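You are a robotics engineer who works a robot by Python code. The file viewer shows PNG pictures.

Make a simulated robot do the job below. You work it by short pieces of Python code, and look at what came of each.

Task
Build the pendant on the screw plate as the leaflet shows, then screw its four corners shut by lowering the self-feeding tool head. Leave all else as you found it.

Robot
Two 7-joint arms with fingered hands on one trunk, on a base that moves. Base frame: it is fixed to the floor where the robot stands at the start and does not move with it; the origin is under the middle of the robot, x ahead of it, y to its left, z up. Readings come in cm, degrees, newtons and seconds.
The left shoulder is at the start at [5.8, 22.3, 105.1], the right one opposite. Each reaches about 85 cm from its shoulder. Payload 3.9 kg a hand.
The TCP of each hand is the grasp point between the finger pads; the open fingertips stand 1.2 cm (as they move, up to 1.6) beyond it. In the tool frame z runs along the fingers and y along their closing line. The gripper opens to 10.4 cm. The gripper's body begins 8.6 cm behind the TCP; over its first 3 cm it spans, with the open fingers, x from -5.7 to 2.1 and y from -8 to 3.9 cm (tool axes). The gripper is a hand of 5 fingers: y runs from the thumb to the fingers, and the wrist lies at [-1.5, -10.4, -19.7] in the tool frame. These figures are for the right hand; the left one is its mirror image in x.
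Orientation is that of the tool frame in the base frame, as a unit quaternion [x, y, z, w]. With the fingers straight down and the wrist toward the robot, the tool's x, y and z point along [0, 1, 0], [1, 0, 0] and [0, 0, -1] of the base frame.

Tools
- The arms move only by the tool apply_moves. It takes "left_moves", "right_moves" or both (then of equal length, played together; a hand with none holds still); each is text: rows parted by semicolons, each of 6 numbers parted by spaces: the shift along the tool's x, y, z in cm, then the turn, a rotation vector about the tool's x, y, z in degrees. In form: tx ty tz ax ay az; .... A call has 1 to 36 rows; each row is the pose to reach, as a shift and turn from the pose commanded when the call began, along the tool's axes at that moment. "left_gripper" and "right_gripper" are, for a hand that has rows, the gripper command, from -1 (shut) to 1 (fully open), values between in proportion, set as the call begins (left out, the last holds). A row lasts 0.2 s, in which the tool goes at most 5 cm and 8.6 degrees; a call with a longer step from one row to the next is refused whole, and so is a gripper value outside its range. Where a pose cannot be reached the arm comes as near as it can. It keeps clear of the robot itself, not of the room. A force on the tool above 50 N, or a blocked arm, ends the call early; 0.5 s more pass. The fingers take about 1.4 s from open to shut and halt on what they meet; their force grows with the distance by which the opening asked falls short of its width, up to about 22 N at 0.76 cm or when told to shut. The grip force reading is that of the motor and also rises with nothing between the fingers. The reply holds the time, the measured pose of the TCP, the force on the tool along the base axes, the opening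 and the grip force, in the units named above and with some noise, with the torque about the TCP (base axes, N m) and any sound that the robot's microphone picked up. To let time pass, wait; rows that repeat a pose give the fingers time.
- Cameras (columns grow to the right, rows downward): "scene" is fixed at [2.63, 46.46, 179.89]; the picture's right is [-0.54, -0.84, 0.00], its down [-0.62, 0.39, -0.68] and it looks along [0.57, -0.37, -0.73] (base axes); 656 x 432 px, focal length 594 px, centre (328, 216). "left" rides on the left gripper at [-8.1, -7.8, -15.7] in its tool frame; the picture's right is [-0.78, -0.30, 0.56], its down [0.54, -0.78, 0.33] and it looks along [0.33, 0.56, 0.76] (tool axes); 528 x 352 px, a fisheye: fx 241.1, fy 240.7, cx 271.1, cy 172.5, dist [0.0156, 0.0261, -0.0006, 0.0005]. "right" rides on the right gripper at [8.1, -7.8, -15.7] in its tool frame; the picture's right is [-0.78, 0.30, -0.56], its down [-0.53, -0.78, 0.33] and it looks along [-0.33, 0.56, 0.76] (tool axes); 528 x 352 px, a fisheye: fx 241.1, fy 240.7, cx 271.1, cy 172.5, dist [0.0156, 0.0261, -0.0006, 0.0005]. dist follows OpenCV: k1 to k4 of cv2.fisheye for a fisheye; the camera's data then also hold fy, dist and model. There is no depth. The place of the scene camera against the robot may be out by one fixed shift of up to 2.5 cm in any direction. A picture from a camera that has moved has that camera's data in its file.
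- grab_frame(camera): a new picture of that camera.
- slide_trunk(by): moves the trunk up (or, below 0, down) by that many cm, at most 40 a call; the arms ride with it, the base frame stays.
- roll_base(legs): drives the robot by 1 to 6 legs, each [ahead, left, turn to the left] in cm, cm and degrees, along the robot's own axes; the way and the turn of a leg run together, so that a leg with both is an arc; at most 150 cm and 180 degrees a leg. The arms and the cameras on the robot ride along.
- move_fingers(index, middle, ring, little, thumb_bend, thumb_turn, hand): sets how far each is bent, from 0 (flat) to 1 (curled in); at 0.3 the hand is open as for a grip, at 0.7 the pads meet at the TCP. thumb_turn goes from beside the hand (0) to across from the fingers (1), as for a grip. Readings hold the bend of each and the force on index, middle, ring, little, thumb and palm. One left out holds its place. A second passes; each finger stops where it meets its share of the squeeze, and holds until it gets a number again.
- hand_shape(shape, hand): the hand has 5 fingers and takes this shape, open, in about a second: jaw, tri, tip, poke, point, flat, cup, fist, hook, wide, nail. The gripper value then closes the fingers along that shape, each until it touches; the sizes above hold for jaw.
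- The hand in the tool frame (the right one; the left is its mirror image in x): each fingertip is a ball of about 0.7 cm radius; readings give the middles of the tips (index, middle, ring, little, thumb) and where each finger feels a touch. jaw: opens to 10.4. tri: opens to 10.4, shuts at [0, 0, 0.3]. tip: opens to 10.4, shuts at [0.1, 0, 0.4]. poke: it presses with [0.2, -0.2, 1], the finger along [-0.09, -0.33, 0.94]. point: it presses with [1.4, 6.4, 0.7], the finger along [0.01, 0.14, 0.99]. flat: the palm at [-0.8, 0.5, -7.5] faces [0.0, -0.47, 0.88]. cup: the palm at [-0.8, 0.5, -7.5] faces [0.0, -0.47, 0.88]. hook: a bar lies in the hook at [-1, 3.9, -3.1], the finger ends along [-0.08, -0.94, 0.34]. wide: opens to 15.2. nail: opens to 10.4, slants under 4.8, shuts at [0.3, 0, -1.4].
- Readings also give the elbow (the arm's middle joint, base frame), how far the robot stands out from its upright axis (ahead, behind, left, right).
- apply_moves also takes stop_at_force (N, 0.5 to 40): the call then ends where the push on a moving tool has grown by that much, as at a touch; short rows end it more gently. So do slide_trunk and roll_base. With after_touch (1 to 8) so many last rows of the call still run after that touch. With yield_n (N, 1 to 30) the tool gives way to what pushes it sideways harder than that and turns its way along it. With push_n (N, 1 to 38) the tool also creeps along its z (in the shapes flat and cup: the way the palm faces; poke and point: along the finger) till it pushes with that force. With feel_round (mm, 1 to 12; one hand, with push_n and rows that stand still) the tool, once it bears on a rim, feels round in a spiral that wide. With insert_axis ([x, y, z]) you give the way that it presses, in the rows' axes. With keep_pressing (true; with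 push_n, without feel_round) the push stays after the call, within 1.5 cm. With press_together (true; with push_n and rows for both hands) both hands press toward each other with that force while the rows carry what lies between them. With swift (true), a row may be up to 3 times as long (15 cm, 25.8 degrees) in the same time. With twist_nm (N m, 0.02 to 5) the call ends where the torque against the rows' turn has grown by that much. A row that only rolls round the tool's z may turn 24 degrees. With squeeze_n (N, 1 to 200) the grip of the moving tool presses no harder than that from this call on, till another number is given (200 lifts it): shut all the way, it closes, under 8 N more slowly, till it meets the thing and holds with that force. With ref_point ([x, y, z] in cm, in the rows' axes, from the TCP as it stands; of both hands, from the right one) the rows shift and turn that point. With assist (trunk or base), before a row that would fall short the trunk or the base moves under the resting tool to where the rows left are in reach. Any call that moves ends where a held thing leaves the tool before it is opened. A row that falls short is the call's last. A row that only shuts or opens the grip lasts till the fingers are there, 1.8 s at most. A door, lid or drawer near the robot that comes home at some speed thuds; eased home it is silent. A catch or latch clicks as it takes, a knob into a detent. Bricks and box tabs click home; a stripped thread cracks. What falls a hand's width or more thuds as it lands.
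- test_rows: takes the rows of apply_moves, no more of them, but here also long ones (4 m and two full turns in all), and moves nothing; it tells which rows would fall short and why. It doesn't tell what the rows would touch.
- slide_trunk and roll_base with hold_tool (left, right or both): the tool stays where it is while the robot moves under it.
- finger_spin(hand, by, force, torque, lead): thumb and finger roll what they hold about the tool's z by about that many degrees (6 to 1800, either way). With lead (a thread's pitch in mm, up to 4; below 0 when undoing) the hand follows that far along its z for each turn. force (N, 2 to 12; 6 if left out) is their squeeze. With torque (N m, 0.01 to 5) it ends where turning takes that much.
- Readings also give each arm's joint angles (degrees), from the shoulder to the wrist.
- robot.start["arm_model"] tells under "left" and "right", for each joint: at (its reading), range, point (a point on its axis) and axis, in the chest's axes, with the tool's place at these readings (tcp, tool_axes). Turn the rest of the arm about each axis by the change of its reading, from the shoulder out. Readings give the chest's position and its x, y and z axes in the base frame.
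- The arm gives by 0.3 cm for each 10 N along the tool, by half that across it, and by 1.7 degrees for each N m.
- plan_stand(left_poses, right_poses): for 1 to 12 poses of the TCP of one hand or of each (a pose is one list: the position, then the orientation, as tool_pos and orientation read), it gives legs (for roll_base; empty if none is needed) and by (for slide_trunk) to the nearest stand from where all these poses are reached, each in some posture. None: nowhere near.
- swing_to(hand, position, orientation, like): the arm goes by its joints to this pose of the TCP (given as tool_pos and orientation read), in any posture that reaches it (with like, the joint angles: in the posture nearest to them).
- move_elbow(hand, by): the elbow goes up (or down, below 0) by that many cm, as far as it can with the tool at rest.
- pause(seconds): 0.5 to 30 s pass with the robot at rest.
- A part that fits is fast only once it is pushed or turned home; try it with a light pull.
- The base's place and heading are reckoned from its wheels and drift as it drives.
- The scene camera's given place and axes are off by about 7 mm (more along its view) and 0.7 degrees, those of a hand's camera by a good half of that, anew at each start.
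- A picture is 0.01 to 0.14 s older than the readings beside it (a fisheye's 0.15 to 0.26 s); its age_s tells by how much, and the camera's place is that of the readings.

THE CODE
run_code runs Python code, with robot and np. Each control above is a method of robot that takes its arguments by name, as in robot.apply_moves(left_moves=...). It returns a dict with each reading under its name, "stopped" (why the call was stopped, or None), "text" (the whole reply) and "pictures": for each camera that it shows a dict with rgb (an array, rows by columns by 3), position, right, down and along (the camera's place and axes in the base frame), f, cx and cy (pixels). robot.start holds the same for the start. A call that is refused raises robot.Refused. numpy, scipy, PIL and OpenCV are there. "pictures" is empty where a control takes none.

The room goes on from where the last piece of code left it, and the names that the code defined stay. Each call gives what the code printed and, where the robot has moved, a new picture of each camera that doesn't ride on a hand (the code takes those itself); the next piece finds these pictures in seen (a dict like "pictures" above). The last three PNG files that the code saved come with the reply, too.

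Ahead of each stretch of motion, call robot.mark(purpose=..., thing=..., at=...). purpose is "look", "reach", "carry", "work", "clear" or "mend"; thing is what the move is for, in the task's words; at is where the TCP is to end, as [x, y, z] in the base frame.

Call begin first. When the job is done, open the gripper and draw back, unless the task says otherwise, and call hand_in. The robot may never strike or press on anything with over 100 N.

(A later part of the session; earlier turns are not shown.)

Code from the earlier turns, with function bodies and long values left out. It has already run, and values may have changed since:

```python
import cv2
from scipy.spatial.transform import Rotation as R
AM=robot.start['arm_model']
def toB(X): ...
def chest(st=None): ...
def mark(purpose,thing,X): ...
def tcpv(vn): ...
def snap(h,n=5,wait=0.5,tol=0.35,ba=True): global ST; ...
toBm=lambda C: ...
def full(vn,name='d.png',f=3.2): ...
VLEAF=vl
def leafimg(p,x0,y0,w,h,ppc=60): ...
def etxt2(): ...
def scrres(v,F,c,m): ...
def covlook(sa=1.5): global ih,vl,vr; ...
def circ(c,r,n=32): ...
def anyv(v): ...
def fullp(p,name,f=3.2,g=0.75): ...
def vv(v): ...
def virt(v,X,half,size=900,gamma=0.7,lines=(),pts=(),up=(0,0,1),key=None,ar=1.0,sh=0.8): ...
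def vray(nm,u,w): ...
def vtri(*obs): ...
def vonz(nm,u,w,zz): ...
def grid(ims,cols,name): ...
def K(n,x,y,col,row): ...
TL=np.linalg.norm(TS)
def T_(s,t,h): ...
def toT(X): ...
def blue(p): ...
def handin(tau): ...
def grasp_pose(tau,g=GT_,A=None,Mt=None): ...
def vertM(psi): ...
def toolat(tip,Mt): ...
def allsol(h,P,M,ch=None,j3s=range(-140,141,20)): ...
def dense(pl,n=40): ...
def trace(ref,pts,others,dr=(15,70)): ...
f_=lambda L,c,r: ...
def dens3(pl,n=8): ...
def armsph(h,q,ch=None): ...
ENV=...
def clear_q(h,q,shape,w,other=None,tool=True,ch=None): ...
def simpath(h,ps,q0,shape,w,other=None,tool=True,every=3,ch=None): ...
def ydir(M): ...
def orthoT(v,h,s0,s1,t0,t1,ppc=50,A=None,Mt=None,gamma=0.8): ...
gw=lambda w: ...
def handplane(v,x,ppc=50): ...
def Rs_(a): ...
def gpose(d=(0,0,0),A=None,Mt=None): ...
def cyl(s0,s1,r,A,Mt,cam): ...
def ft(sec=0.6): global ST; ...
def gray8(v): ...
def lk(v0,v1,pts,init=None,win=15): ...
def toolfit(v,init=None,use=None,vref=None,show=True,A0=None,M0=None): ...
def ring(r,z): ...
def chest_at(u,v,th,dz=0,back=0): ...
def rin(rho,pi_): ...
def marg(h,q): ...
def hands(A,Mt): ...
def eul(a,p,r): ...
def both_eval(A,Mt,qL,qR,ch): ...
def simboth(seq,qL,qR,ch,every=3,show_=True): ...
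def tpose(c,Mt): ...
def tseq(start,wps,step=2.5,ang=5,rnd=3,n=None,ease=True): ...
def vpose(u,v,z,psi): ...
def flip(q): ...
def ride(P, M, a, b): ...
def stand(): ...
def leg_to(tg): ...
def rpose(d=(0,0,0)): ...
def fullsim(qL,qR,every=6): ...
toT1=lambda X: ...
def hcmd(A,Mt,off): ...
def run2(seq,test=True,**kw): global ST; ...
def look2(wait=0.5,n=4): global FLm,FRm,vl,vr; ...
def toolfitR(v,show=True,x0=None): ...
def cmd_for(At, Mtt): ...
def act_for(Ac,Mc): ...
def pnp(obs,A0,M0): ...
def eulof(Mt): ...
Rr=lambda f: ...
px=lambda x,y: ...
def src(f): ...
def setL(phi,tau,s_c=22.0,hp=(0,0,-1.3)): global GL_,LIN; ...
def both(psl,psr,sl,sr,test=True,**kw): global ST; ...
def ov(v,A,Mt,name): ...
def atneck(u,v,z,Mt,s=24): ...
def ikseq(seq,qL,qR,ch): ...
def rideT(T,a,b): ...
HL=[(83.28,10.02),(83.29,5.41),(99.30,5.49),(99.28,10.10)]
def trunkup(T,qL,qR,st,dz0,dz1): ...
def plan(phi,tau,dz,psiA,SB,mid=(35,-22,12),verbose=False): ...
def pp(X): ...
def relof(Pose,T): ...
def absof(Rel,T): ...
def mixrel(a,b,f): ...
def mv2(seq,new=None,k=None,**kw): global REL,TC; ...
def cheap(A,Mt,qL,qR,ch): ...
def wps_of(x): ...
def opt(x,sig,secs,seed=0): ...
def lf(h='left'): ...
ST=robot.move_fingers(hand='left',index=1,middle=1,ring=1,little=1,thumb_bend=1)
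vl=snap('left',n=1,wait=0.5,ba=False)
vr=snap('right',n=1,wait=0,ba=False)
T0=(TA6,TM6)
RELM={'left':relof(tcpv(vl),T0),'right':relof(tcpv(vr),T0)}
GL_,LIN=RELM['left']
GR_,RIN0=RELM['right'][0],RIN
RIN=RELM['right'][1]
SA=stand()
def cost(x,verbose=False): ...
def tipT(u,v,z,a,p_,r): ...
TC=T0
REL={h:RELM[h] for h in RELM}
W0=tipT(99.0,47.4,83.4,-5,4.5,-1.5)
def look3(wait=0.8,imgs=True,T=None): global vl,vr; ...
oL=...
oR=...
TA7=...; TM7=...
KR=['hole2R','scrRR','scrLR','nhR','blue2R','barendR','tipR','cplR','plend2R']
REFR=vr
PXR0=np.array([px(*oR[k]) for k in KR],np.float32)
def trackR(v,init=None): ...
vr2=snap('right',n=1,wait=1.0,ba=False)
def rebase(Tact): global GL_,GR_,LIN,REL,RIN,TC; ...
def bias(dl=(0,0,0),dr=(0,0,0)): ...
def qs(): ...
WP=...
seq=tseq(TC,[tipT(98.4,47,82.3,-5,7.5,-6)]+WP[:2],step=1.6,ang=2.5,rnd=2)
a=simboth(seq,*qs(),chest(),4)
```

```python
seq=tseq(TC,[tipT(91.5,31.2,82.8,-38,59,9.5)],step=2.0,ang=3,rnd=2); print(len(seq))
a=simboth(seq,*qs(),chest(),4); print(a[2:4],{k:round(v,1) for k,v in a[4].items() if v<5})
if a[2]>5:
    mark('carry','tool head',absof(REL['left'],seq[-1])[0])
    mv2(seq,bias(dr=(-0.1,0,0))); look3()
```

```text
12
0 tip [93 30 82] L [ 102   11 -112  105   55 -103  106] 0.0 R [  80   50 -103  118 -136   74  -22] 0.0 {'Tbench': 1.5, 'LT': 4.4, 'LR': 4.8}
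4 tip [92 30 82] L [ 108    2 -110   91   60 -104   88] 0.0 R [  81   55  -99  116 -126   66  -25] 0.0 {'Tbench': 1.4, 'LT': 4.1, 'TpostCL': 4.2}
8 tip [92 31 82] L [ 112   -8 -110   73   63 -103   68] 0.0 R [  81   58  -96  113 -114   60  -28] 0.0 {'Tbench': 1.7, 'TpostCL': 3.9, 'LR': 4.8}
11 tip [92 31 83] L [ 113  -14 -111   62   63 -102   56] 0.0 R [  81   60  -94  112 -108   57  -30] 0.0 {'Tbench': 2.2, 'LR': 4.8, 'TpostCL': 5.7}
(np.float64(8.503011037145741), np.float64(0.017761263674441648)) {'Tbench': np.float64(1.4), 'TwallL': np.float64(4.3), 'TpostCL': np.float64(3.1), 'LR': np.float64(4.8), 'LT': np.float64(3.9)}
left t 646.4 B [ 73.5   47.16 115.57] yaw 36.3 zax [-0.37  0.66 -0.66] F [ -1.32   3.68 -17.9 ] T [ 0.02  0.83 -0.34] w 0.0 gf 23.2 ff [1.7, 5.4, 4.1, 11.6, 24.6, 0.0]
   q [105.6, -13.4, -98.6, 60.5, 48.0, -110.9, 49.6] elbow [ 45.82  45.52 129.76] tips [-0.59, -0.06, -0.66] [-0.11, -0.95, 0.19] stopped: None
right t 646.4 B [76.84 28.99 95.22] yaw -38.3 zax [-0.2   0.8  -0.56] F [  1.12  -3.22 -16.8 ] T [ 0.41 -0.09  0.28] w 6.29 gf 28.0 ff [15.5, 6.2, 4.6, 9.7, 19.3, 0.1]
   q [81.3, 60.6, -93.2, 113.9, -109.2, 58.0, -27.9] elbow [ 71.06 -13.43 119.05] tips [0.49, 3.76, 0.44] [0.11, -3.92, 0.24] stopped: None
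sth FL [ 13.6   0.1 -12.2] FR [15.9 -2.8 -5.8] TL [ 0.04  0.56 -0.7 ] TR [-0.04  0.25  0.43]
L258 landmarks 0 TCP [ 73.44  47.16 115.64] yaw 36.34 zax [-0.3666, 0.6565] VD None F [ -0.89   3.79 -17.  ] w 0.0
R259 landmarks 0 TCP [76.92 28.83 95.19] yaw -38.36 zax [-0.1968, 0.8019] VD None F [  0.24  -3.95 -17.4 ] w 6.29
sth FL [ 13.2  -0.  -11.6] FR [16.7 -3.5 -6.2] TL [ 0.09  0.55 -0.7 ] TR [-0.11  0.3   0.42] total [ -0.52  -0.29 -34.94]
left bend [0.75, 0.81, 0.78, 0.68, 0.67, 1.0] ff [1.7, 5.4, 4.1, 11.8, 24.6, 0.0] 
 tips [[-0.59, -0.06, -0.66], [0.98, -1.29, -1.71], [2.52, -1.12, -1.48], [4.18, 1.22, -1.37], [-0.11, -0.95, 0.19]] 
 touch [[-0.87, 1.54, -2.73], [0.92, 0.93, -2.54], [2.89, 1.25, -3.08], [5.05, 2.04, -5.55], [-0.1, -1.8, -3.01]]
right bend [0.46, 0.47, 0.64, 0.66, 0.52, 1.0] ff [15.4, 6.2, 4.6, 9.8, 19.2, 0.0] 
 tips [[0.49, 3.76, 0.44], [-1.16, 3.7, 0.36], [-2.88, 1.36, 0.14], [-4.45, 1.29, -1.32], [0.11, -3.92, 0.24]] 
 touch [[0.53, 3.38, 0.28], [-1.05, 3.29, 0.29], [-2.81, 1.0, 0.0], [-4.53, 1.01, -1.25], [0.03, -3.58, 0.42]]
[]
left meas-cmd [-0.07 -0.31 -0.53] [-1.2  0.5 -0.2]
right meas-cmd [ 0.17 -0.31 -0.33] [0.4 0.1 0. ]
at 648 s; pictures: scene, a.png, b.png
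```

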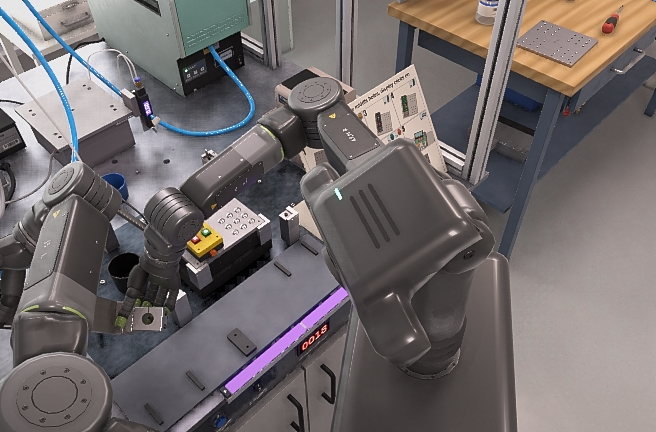

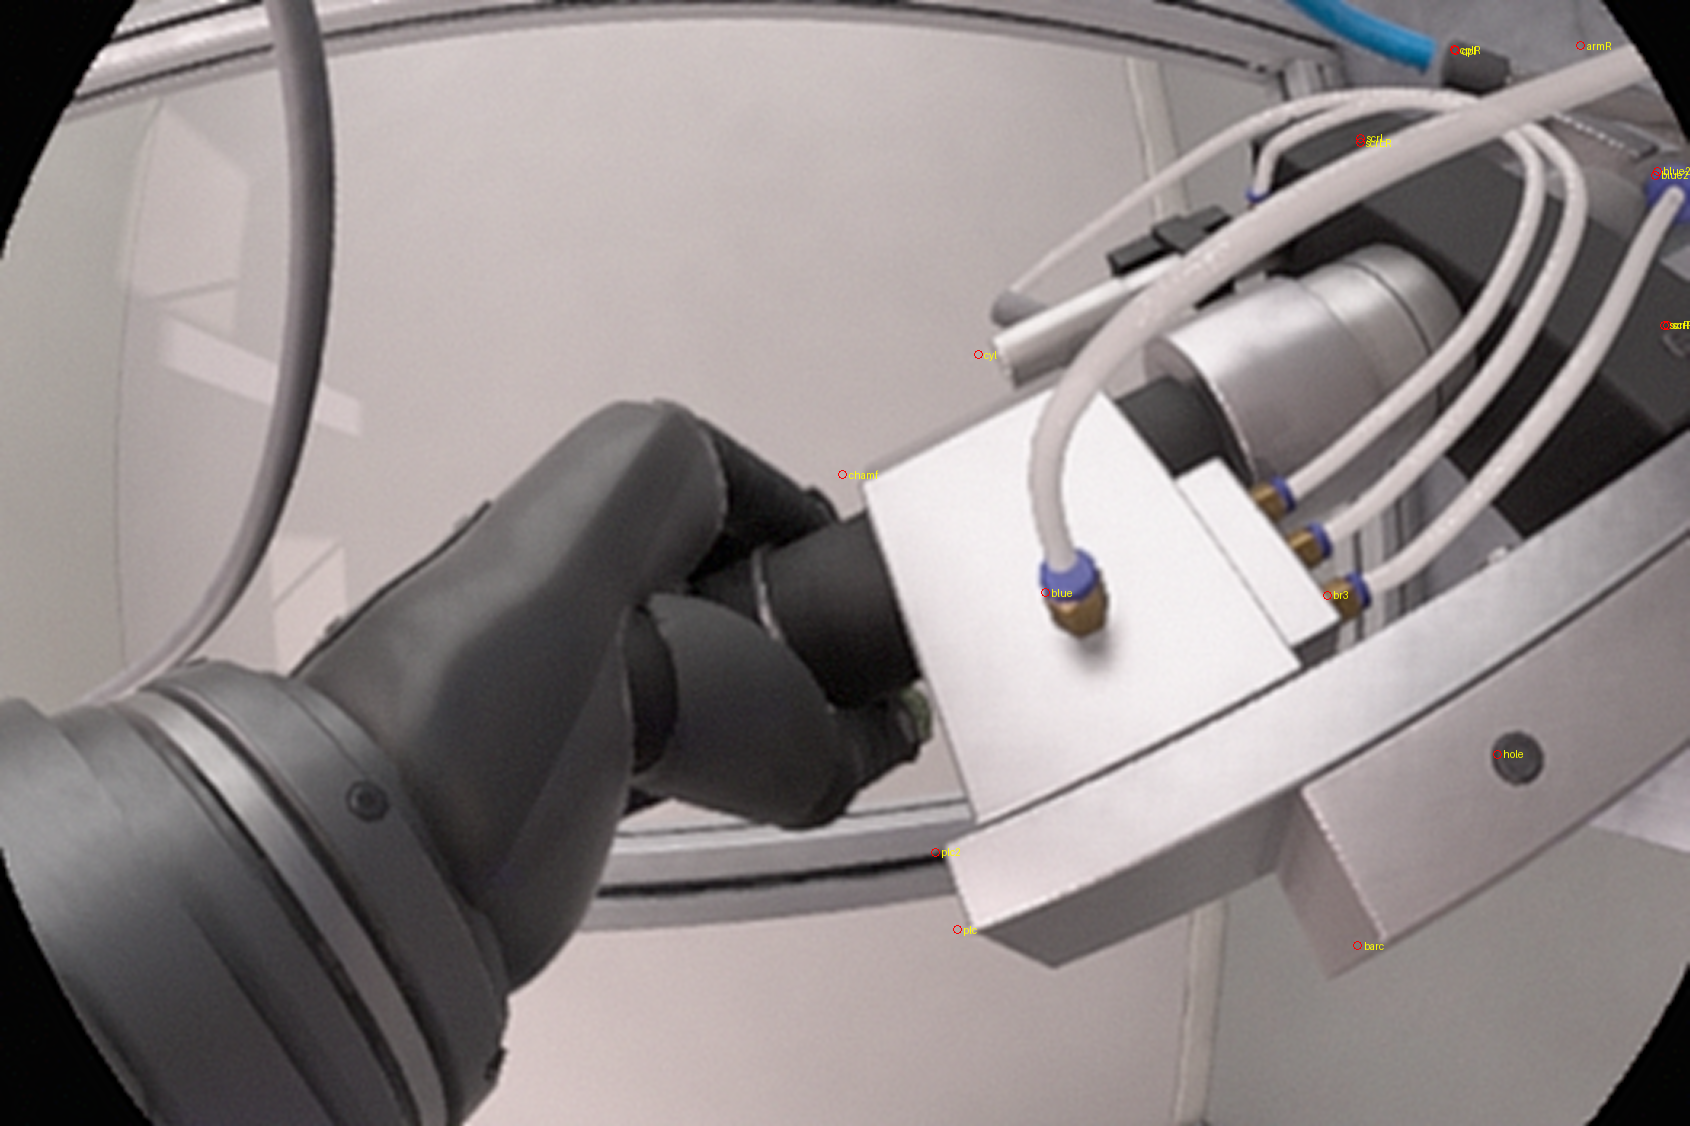

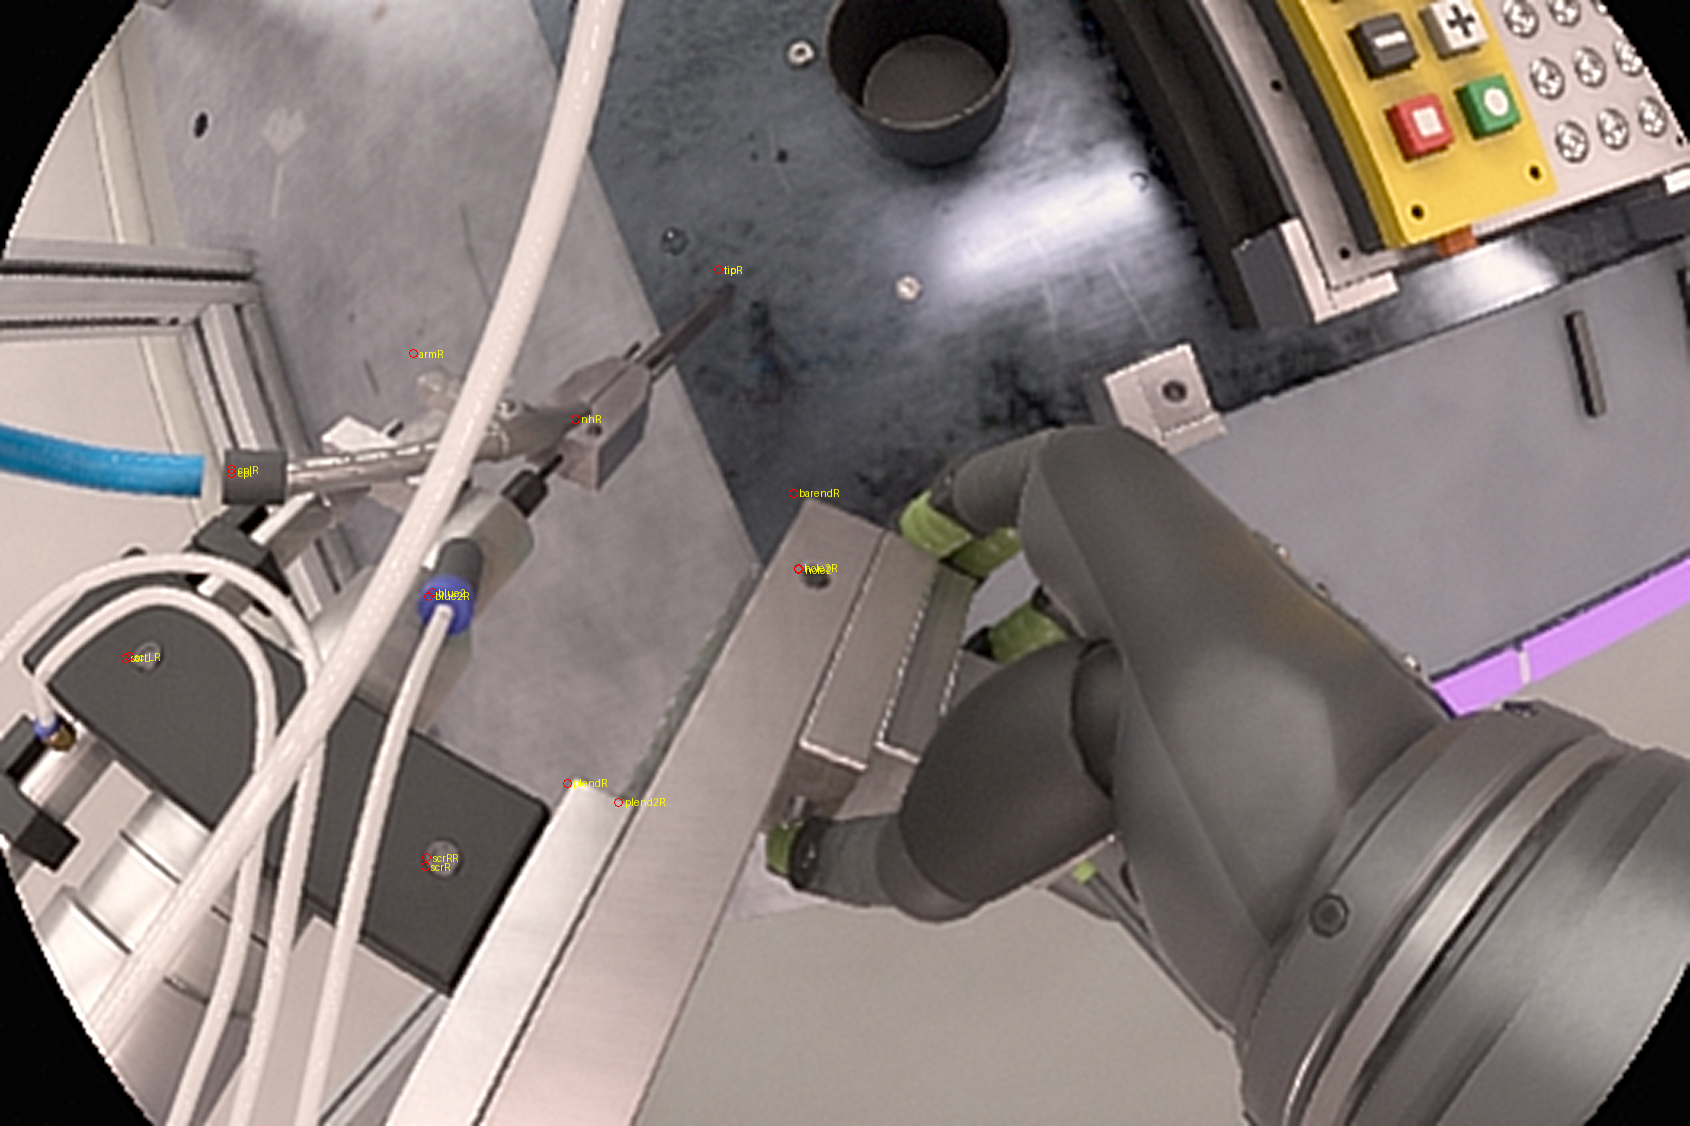

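```python
WV=tipT(80.5,44,96.5,-81,90,23)
seq=tseq(TC,[tipT(86,36.5,86.5,-55,76,17),WV],step=2.2,ang=3.5,rnd=4); print(len(seq))
a=simboth(seq,*qs(),chest(),3); print(a[2:4],{k:round(v,1) for k,v in a[4].items() if v<5})
if a[2]>3:
    mark('carry','tool head',absof(REL['left'],seq[-1])[0])
    mv2(seq,bias(dr=(-0.6,0,0)),k=len(seq)//2); look3()
```

```text
20
0 tip [91 31 83] L [ 106  -12  -98   62   47 -109   49] 0.0 R [  81   60  -93  113 -108   58  -28] 0.0 {'Tbench': 2.4, 'LR': 4.8, 'TpostCL': 5.9}
3 tip [89 33 84] L [ 109  -13 -100   59   46 -102   39] 0.0 R [  81   58  -91  116 -112   58  -12] 0.0 {'Tbench': 3.5, 'LR': 4.8, 'TwallL': 7.0}
6 tip [87 35 85] L [ 112  -13 -101   57   45  -95   29] 0.0 R [  80   54  -89  118 -117   58    4] 0.0 {'LR': 4.8, 'Tbench': 4.9, 'TwallL': 7.9}
9 tip [85 37 87] L [ 115  -12 -101   58   44  -88   20] 0.0 R [  81   49  -86  120 -122   62   22] 0.0 {'LR': 4.8, 'Tbench': 6.9, 'TwallL': 9.1}
12 tip [84 39 90] L [ 118   -8 -100   63   44  -81   13] 0.0 R [  82   42  -83  121 -127   70   39] 0.0 {'LR': 4.8, 'Tbench': 9.8, 'LT': 9.9}
15 tip [82 41 93] L [121  -4 -98  67  45 -74   5] 0.0 R [  84   33  -81  118 -130   78   53] 0.0 {'LR': 4.8, 'LT': 9.9, 'TwallL': 11.8}
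18 tip [81 44 96] L [123   0 -96  69  47 -67  -3] 0.0 R [  87   24  -79  113 -132   85   63] 0.0 {'LR': 4.8, 'TpostCL': 8.2, 'TwallL': 9.5}
19 tip [81 44 96] L [123   0 -96  70  47 -66  -4] 0.0 R [  87   23  -79  113 -132   86   64] 0.0 {'LR': 4.8, 'TpostCL': 7.8, 'TwallL': 9.1}
(np.float64(6.058984764744764), np.float64(0.014297756487180452)) {'Tbench': np.float64(2.4), 'LR': np.float64(4.8)}
left t 652.0 B [ 81.65  47.27 137.11] yaw -21.4 zax [ 0.35  0.92 -0.19] F [  5.89   0.21 -11.9 ] T [0.8  0.4  0.11] w 0.0 gf 15.6 ff [0.0, 3.0, 3.2, 10.4, 14.1, 0.0]
   q [119.3, -0.7, -90.1, 71.7, 39.7, -72.5, -6.1] elbow [ 40.13  50.52 137.7 ] tips [-0.38, -0.13, -0.6] [-0.03, -0.93, 0.2] stopped: None
right t 652.0 B [ 69.54  46.91 112.08] yaw -94.2 zax [ 0.58  0.8  -0.15] F [ -6.32   0.6  -23.5 ] T [ 0.07 -0.54 -0.08] w 6.3 gf 30.6 ff [17.3, 7.6, 6.0, 11.6, 18.9, 0.1]
   q [87.6, 22.4, -79.5, 113.8, -132.2, 87.9, 66.0] elbow [ 72.2    8.29 120.61] tips [0.38, 4.14, 0.38] [0.12, -3.74, 0.29] stopped: None
sth FL [11.9  5.7 -1.6] FR [23.5 -6.3  0.9] TL [-0.11  0.68 -0.59] TR [0.08 0.2  0.51]
L260 landmarks 0 TCP [ 81.66  47.18 137.1 ] yaw -21.26 zax [0.3522, 0.9171] VD None F [  4.8    0.35 -11.4 ] w 0.0
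R261 landmarks 0 TCP [ 69.62  46.84 112.18] yaw -93.59 zax [0.5789, 0.8008] VD None F [ -5.26   0.77 -23.3 ] w 6.3
sth FL [11.8  5.  -1.4] FR [23.4 -5.   1.4] TL [-0.12  0.73 -0.6 ] TR [0.1  0.18 0.52] total [  0.05  -0.02 -35.19]
left bend [0.75, 0.81, 0.78, 0.69, 0.67, 1.0] ff [0.0, 2.9, 3.3, 10.4, 14.5, 0.0] 
 tips [[-0.38, -0.13, -0.6], [0.98, -1.31, -1.85], [2.52, -1.12, -1.48], [4.18, 1.22, -1.37], [-0.03, -0.93, 0.2]] 
 touch [None, [0.82, 0.99, -2.6], [3.04, 2.03, -4.56], [5.01, 2.0, -5.59], [-0.07, -1.78, -2.91]]
right bend [0.44, 0.45, 0.62, 0.64, 0.53, 0.99] ff [17.4, 7.6, 5.8, 11.5, 18.9, 0.0] 
 tips [[0.38, 4.14, 0.38], [-1.28, 3.93, 0.4], [-2.92, 1.61, 0.23], [-4.61, 1.55, -1.25], [0.12, -3.74, 0.29]] 
 touch [[0.41, 3.73, 0.37], [-1.13, 3.52, 0.28], [-2.74, 1.14, 0.1], [-4.56, 1.18, -1.31], [0.17, -3.25, 0.39]]
[]
left meas-cmd [-0.13 -0.77  0.01] [-2.   1.7 -0.4]
right meas-cmd [ 0.87 -0.49 -0.06] [ 0.6 -0.4  0.6]
at 653 s; pictures: scene, a.png, b.png
```

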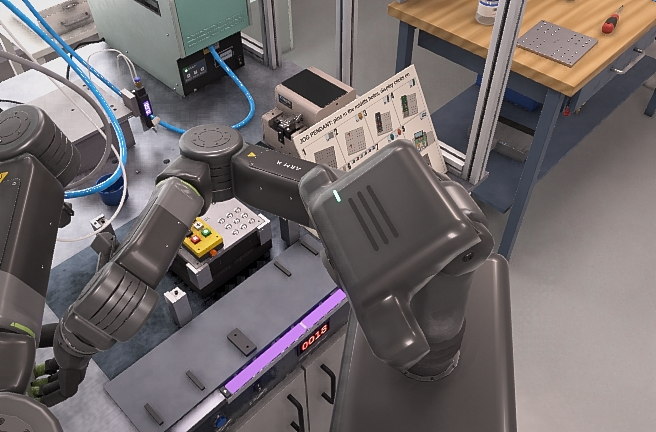

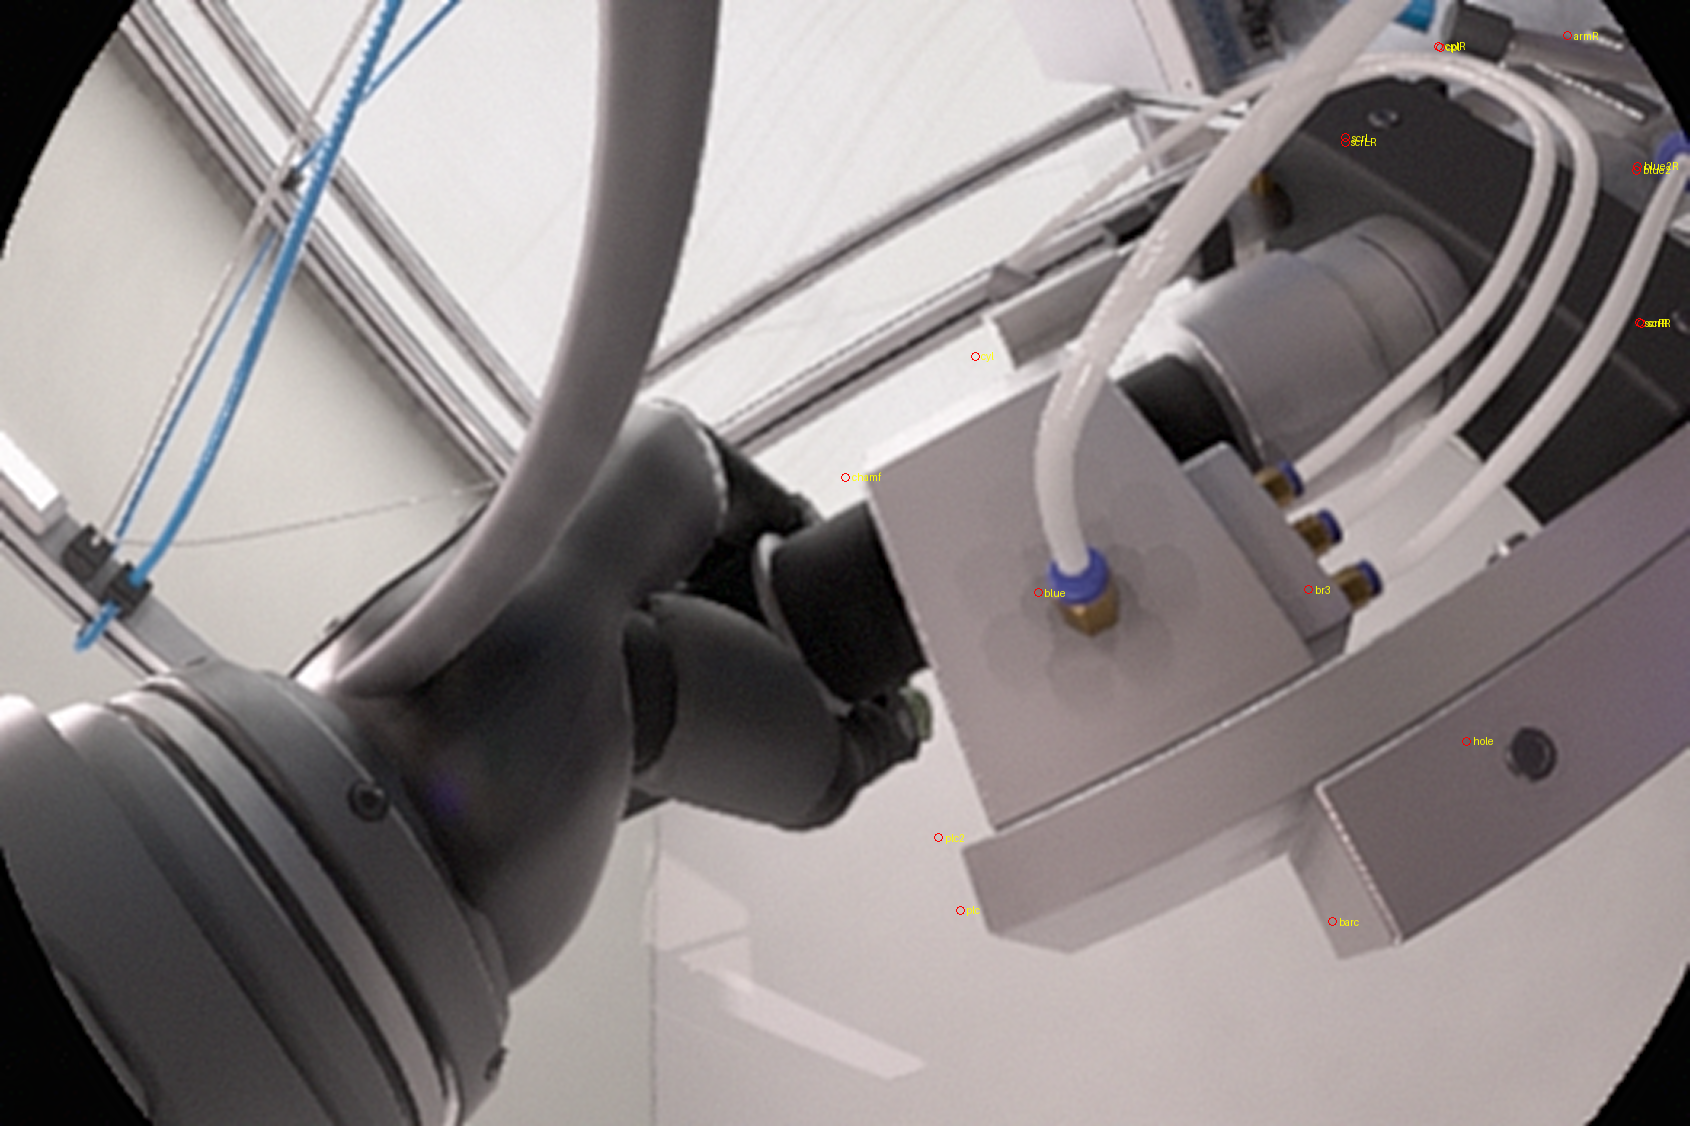

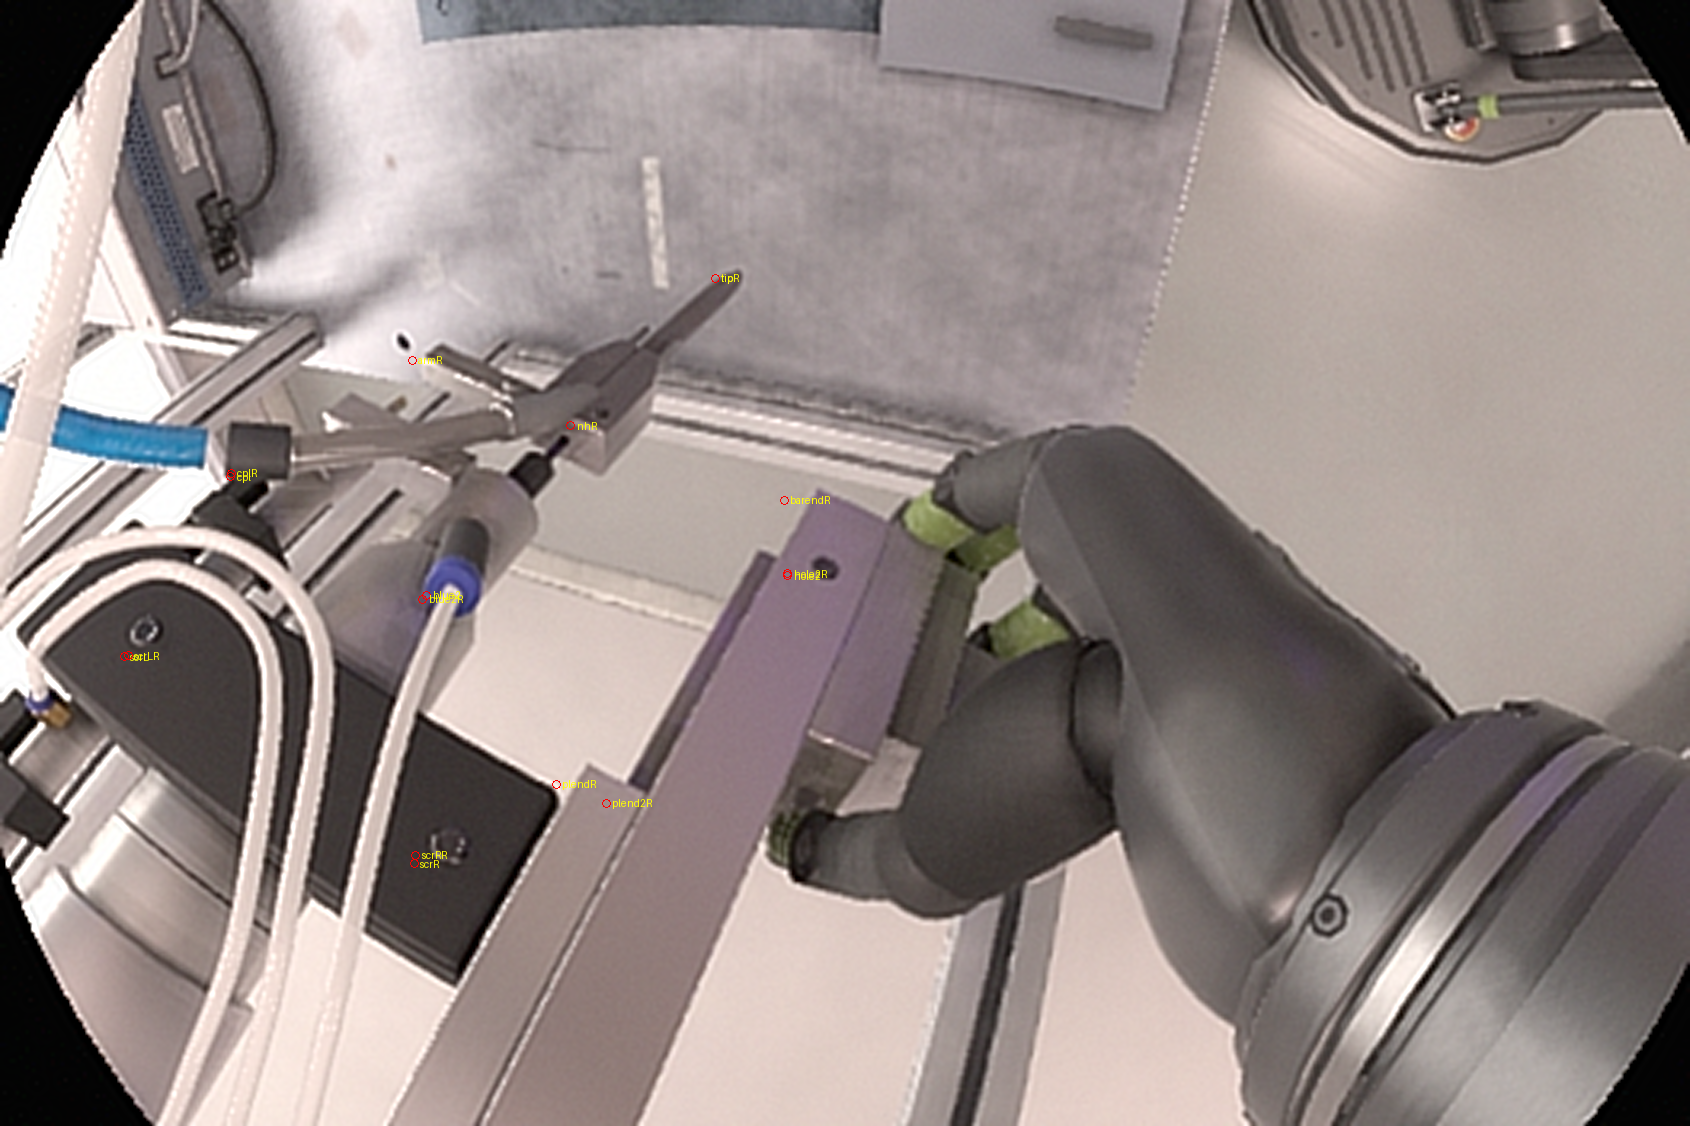

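```python
oL=dict(hole=(1533,753),scrL=(1384,117),blue=(1080,575),barc=(1397,941),plc=(992,933),plc2=(963,850),cpl=(1478,28),cyl=(997,338))
oR=dict(hole2R=(824,568),scrRR=(450,846),scrLR=(145,631),nhR=(600,413),blue2R=(453,586),barendR=(819,488),tipR=(738,272),cplR=(258,450),plend2R=(642,797))
def vrep(A,Mt): return 'tip',toB(A+Mt[:,0]*TL),'tilt(u,v of top, deg)',np.round(-np.degrees(toBm(Mt[:,0][None])[0][:2]),2),'psi',round(np.degrees(np.arctan2(*toBm(Mt[:,2][None])[0][1::-1]))%360,1)
for ob in ({vl:oL},{vr:oR},{vl:oL,vr:oR}):
    TA8,TM8=pnp(ob,*TC); print(vrep(TA8,TM8))
print(vrep(*TC))
rebase((TA8,TM8)); CH_now=chest(); ql0,qr0=qs()
def vcost(vb,tb,psiB,ub=26.8,verbose=False):
    SB=(ub,vb,tb); TB=rideT(TC,SA,SB); chb=chest_at(*SB); ql,qr=ql0,qr0; mm=99; me=0; wd=99
    s2=tseq(TB,[vpose(*h_,93,psiB) for h_ in HL],step=8,ang=12,ease=False)
    for A,Mt in s2:
        ql,qr,el,er,d=cheap(A,Mt,ql,qr,chb); me=max(me,el,er); d.pop('LR'); wd=min(wd,min(d.values()))
        for h,q in (('left',ql),('right',qr)):
            rg=np.array(AM[h]['range']); m=np.minimum(q-rg[:,0],rg[:,1]-q); m[3]=min(m[3],q[3]-25); mm=min(mm,m.min())
        if verbose: print(np.round(toB(A+Mt[:,0]*TL)),np.round(ql),np.round(qr))
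    return round(mm,1),round(me,1),round(wd,1),np.round(toB(TB[0]+TB[1][:,0]*TL)[:2]).tolist(),round(vrep(*TB)[-1])
for vb in (17.1,13,10):
  for tb in (0,-5,-10):
    for dpsi in (-10,0,10): print(vb,tb,dpsi,vcost(vb,tb,vrep(*TC)[-1]+tb-SA[2]+dpsi))
```

```text
res [1.3 0.1 3.  0.9 1.2 1.3 0.2 0.5]
('tip', array([79.45, 43.83, 95.97]), 'tilt(u,v of top, deg)', array([ 0.56, -0.52]), 'psi', np.float64(255.5))
res [0.1 0.3 0.9 0.3 0.8 2.  0.9 0.9 0.7]
('tip', array([79.54, 43.75, 96.09]), 'tilt(u,v of top, deg)', array([ 0.7 , -0.47]), 'psi', np.float64(254.6))
res [1.4 1.2 3.4 0.7 0.9 1.2 1.3 1.9 1.2 2.1 1.9 0.4 1.7 1.1 0.3 0.3 3. ]
('tip', array([79.68, 43.86, 96.02]), 'tilt(u,v of top, deg)', array([ 0.21, -0.63]), 'psi', np.float64(255.0))
('tip', array([80.5, 44. , 96.5]), 'tilt(u,v of top, deg)', array([-0.,  0.]), 'psi', np.float64(256.0))
in tool: L [21.5   0.79 -4.12] R [ 46.46 -10.59  -0.43]
17.1 0 -10 (np.float64(5.5), np.float64(0.0), np.float64(8.1), [86.0, 9.0], 220)
17.1 0 0 (np.float64(-1.8), np.float64(0.0), np.float64(9.5), [86.0, 9.0], 220)
17.1 0 10 (np.float64(-0.5), np.float64(2.6), np.float64(8.1), [86.0, 9.0], 220)
17.1 -5 -10 (np.float64(16.7), np.float64(0.0), np.float64(8.7), [85.0, 4.0], 215)
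17.1 -5 0 (np.float64(14.2), np.float64(0.0), np.float64(8.6), [85.0, 4.0], 215)
17.1 -5 10 (np.float64(-0.3), np.float64(0.0), np.float64(8.6), [85.0, 4.0], 215)
17.1 -10 -10 (np.float64(2.7), np.float64(0.0), np.float64(9.1), [83.0, -1.0], 210)
17.1 -10 0 (np.float64(13.9), np.float64(0.0), np.float64(9.5), [83.0, -1.0], 210)
17.1 -10 10 (np.float64(21.9), np.float64(0.0), np.float64(9.5), [83.0, -1.0], 210)
13 0 -10 (np.float64(18.5), np.float64(0.0), np.float64(8.5), [86.0, 5.0], 220)
13 0 0 (np.float64(11.5), np.float64(0.0), np.float64(8.5), [86.0, 5.0], 220)
13 0 10 (np.float64(-3.7), np.float64(0.2), np.float64(8.5), [86.0, 5.0], 220)
13 -5 -10 (np.float64(8.6), np.float64(0.0), np.float64(9.5), [85.0, -0.0], 215)
13 -5 0 (np.float64(18.5), np.float64(0.0), np.float64(9.5), [85.0, -0.0], 215)
13 -5 10 (np.float64(18.6), np.float64(0.0), np.float64(9.5), [85.0, -0.0], 215)
13 -10 -10 (np.float64(8.1), np.float64(4.0), np.float64(9.3), [83.0, -5.0], 210)
13 -10 0 (np.float64(6.0), np.float64(0.0), np.float64(9.3), [83.0, -5.0], 210)
13 -10 10 (np.float64(15.6), np.float64(0.0), np.float64(9.1), [83.0, -5.0], 210)
10 0 -10 (np.float64(15.6), np.float64(0.0), np.float64(9.5), [86.0, 2.0], 220)
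10 0 0 (np.float64(19.4), np.float64(0.0), np.float64(9.5), [86.0, 2.0], 220)
10 0 10 (np.float64(11.3), np.float64(0.0), np.float64(9.4), [86.0, 2.0], 220)
10 -5 -10 (np.float64(2.0), np.float64(0.1), np.float64(8.7), [85.0, -3.0], 215)
10 -5 0 (np.float64(12.9), np.float64(0.0), np.float64(8.6), [85.0, -3.0], 215)
10 -5 10 (np.float64(21.5), np.float64(0.0), np.float64(8.9), [85.0, -3.0], 215)
10 -10 -10 (np.float64(2.7), np.float64(4.1), np.float64(9.5), [83.0, -8.0], 210)
10 -10 0 (np.float64(3.4), np.float64(0.9), np.float64(9.5), [83.0, -8.0], 210)
10 -10 10 (np.float64(10.1), np.float64(0.0), np.float64(9.5), [83.0, -8.0], 210)
at 653 s; pictures: none, as the robot has not moved
```

```python
print(VLEAF); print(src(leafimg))
try:
    full(VLEAF if isinstance(VLEAF,str) else VLEAF[0],'a.png')
except Exception as e: print(e)
```

```text
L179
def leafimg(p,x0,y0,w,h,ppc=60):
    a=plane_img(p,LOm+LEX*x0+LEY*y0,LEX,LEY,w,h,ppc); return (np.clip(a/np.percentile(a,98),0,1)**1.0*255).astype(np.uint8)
at 653 s; pictures: a.png
```

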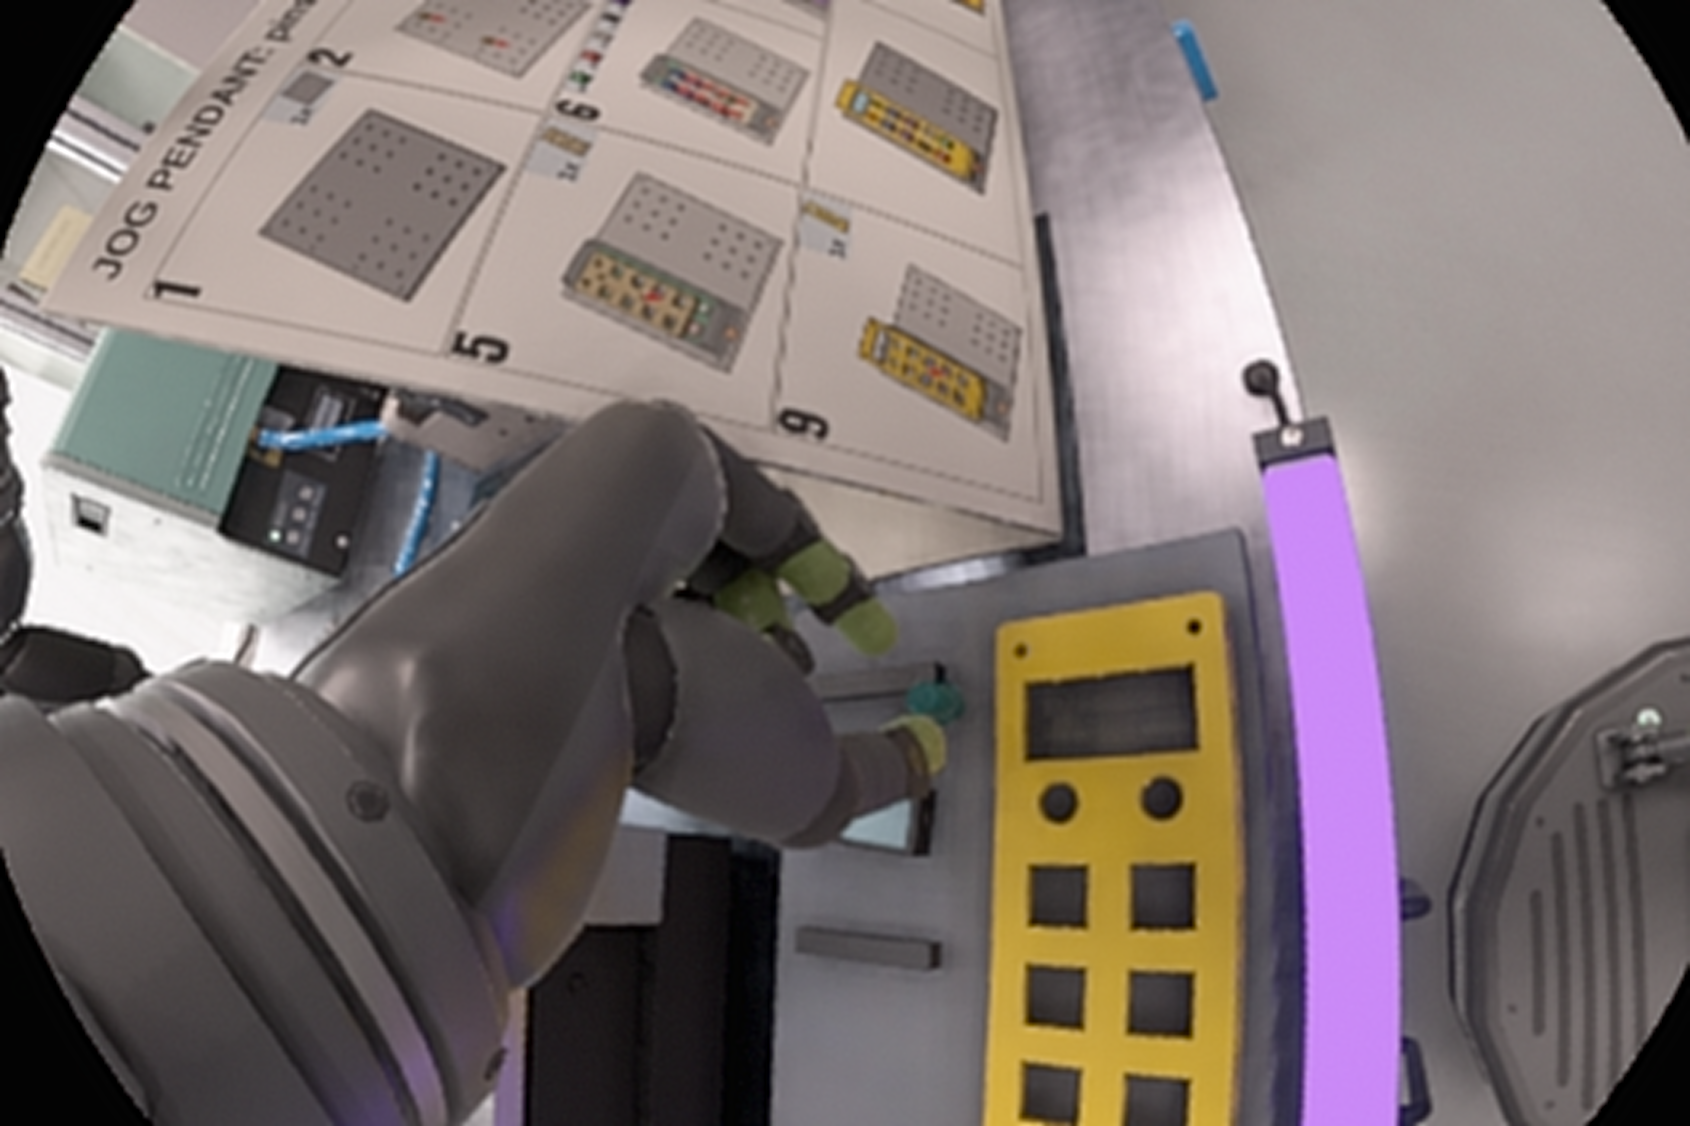

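```python
SA=stand(); SBp=(SA[0],SA[1],SA[2]-40); Tn=rideT(TC,SA,SBp); print(vrep(*Tn))
mark('carry','tool head',absof(REL['left'],Tn)[0])
ST=robot.roll_base(legs=[[0,0,-40]],stop_at_force=15); etxt2(); print(ST['stopped'])
SB=stand(); print(SB); TC=rideT(TC,SA,SB); look3()
```

```text
('tip', array([84.48,  3.5 , 96.02]), 'tilt(u,v of top, deg)', array([-0.24, -0.62]), 'psi', np.float64(215.0))
['the left forearm leant on something, up to 7 N']
None
(27.024533854451434, 16.799772913632154, -5.199999999999999)
L262 landmarks 0 TCP [ 88.49   5.09 137.29] yaw -61.30 zax [0.8592, 0.4791] VD None F [ 1.85 -2.26 -6.8 ] w 0.0
R263 landmarks 0 TCP [ 78.56  12.85 111.57] yaw -132.55 zax [0.9572, 0.2391] VD None F [ -4.92   5.   -26.1 ] w 6.3
sth FL [8.8 2.9 0.4] FR [26.7 -6.1  1.2] TL [ 0.12  0.53 -0.58] TR [0.08 0.24 0.41] total [ -3.03   1.98 -35.43]
left bend [0.75, 0.82, 0.79, 0.69, 0.66, 1.0] ff [0.0, 1.6, 2.5, 9.0, 11.2, 0.0] 
 tips [[-0.38, -0.13, -0.6], [1.01, -1.38, -1.87], [2.48, -1.21, -1.61], [4.12, 1.13, -1.38], [-0.13, -0.93, 0.05]] 
 touch [None, [0.84, 1.05, -2.72], [3.07, 1.9, -4.65], [5.06, 1.95, -5.62], [0.11, -1.83, -2.5]]
right bend [0.43, 0.45, 0.62, 0.64, 0.55, 0.99] ff [19.3, 8.3, 6.2, 11.6, 18.3, 0.0] 
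 tips [[0.25, 4.2, 0.3], [-1.19, 4.02, 0.47], [-2.83, 1.74, 0.29], [-4.61, 1.55, -1.25], [0.24, -3.6, 0.31]] 
 touch [[0.36, 3.79, 0.34], [-1.01, 3.56, 0.34], [-2.84, 1.22, 0.11], [-4.59, 1.22, -1.25], [0.06, -3.06, 0.35]]
['the left forearm leant on something, up to 7 N']
left meas-cmd [-0.3  -1.36 -0.39] [-2.   2.3 -1.5]
right meas-cmd [ 1.49 -1.57 -0.17] [ 0.5 -1.1  0.9]
at 660 s; pictures: scene, a.png, b.png
```

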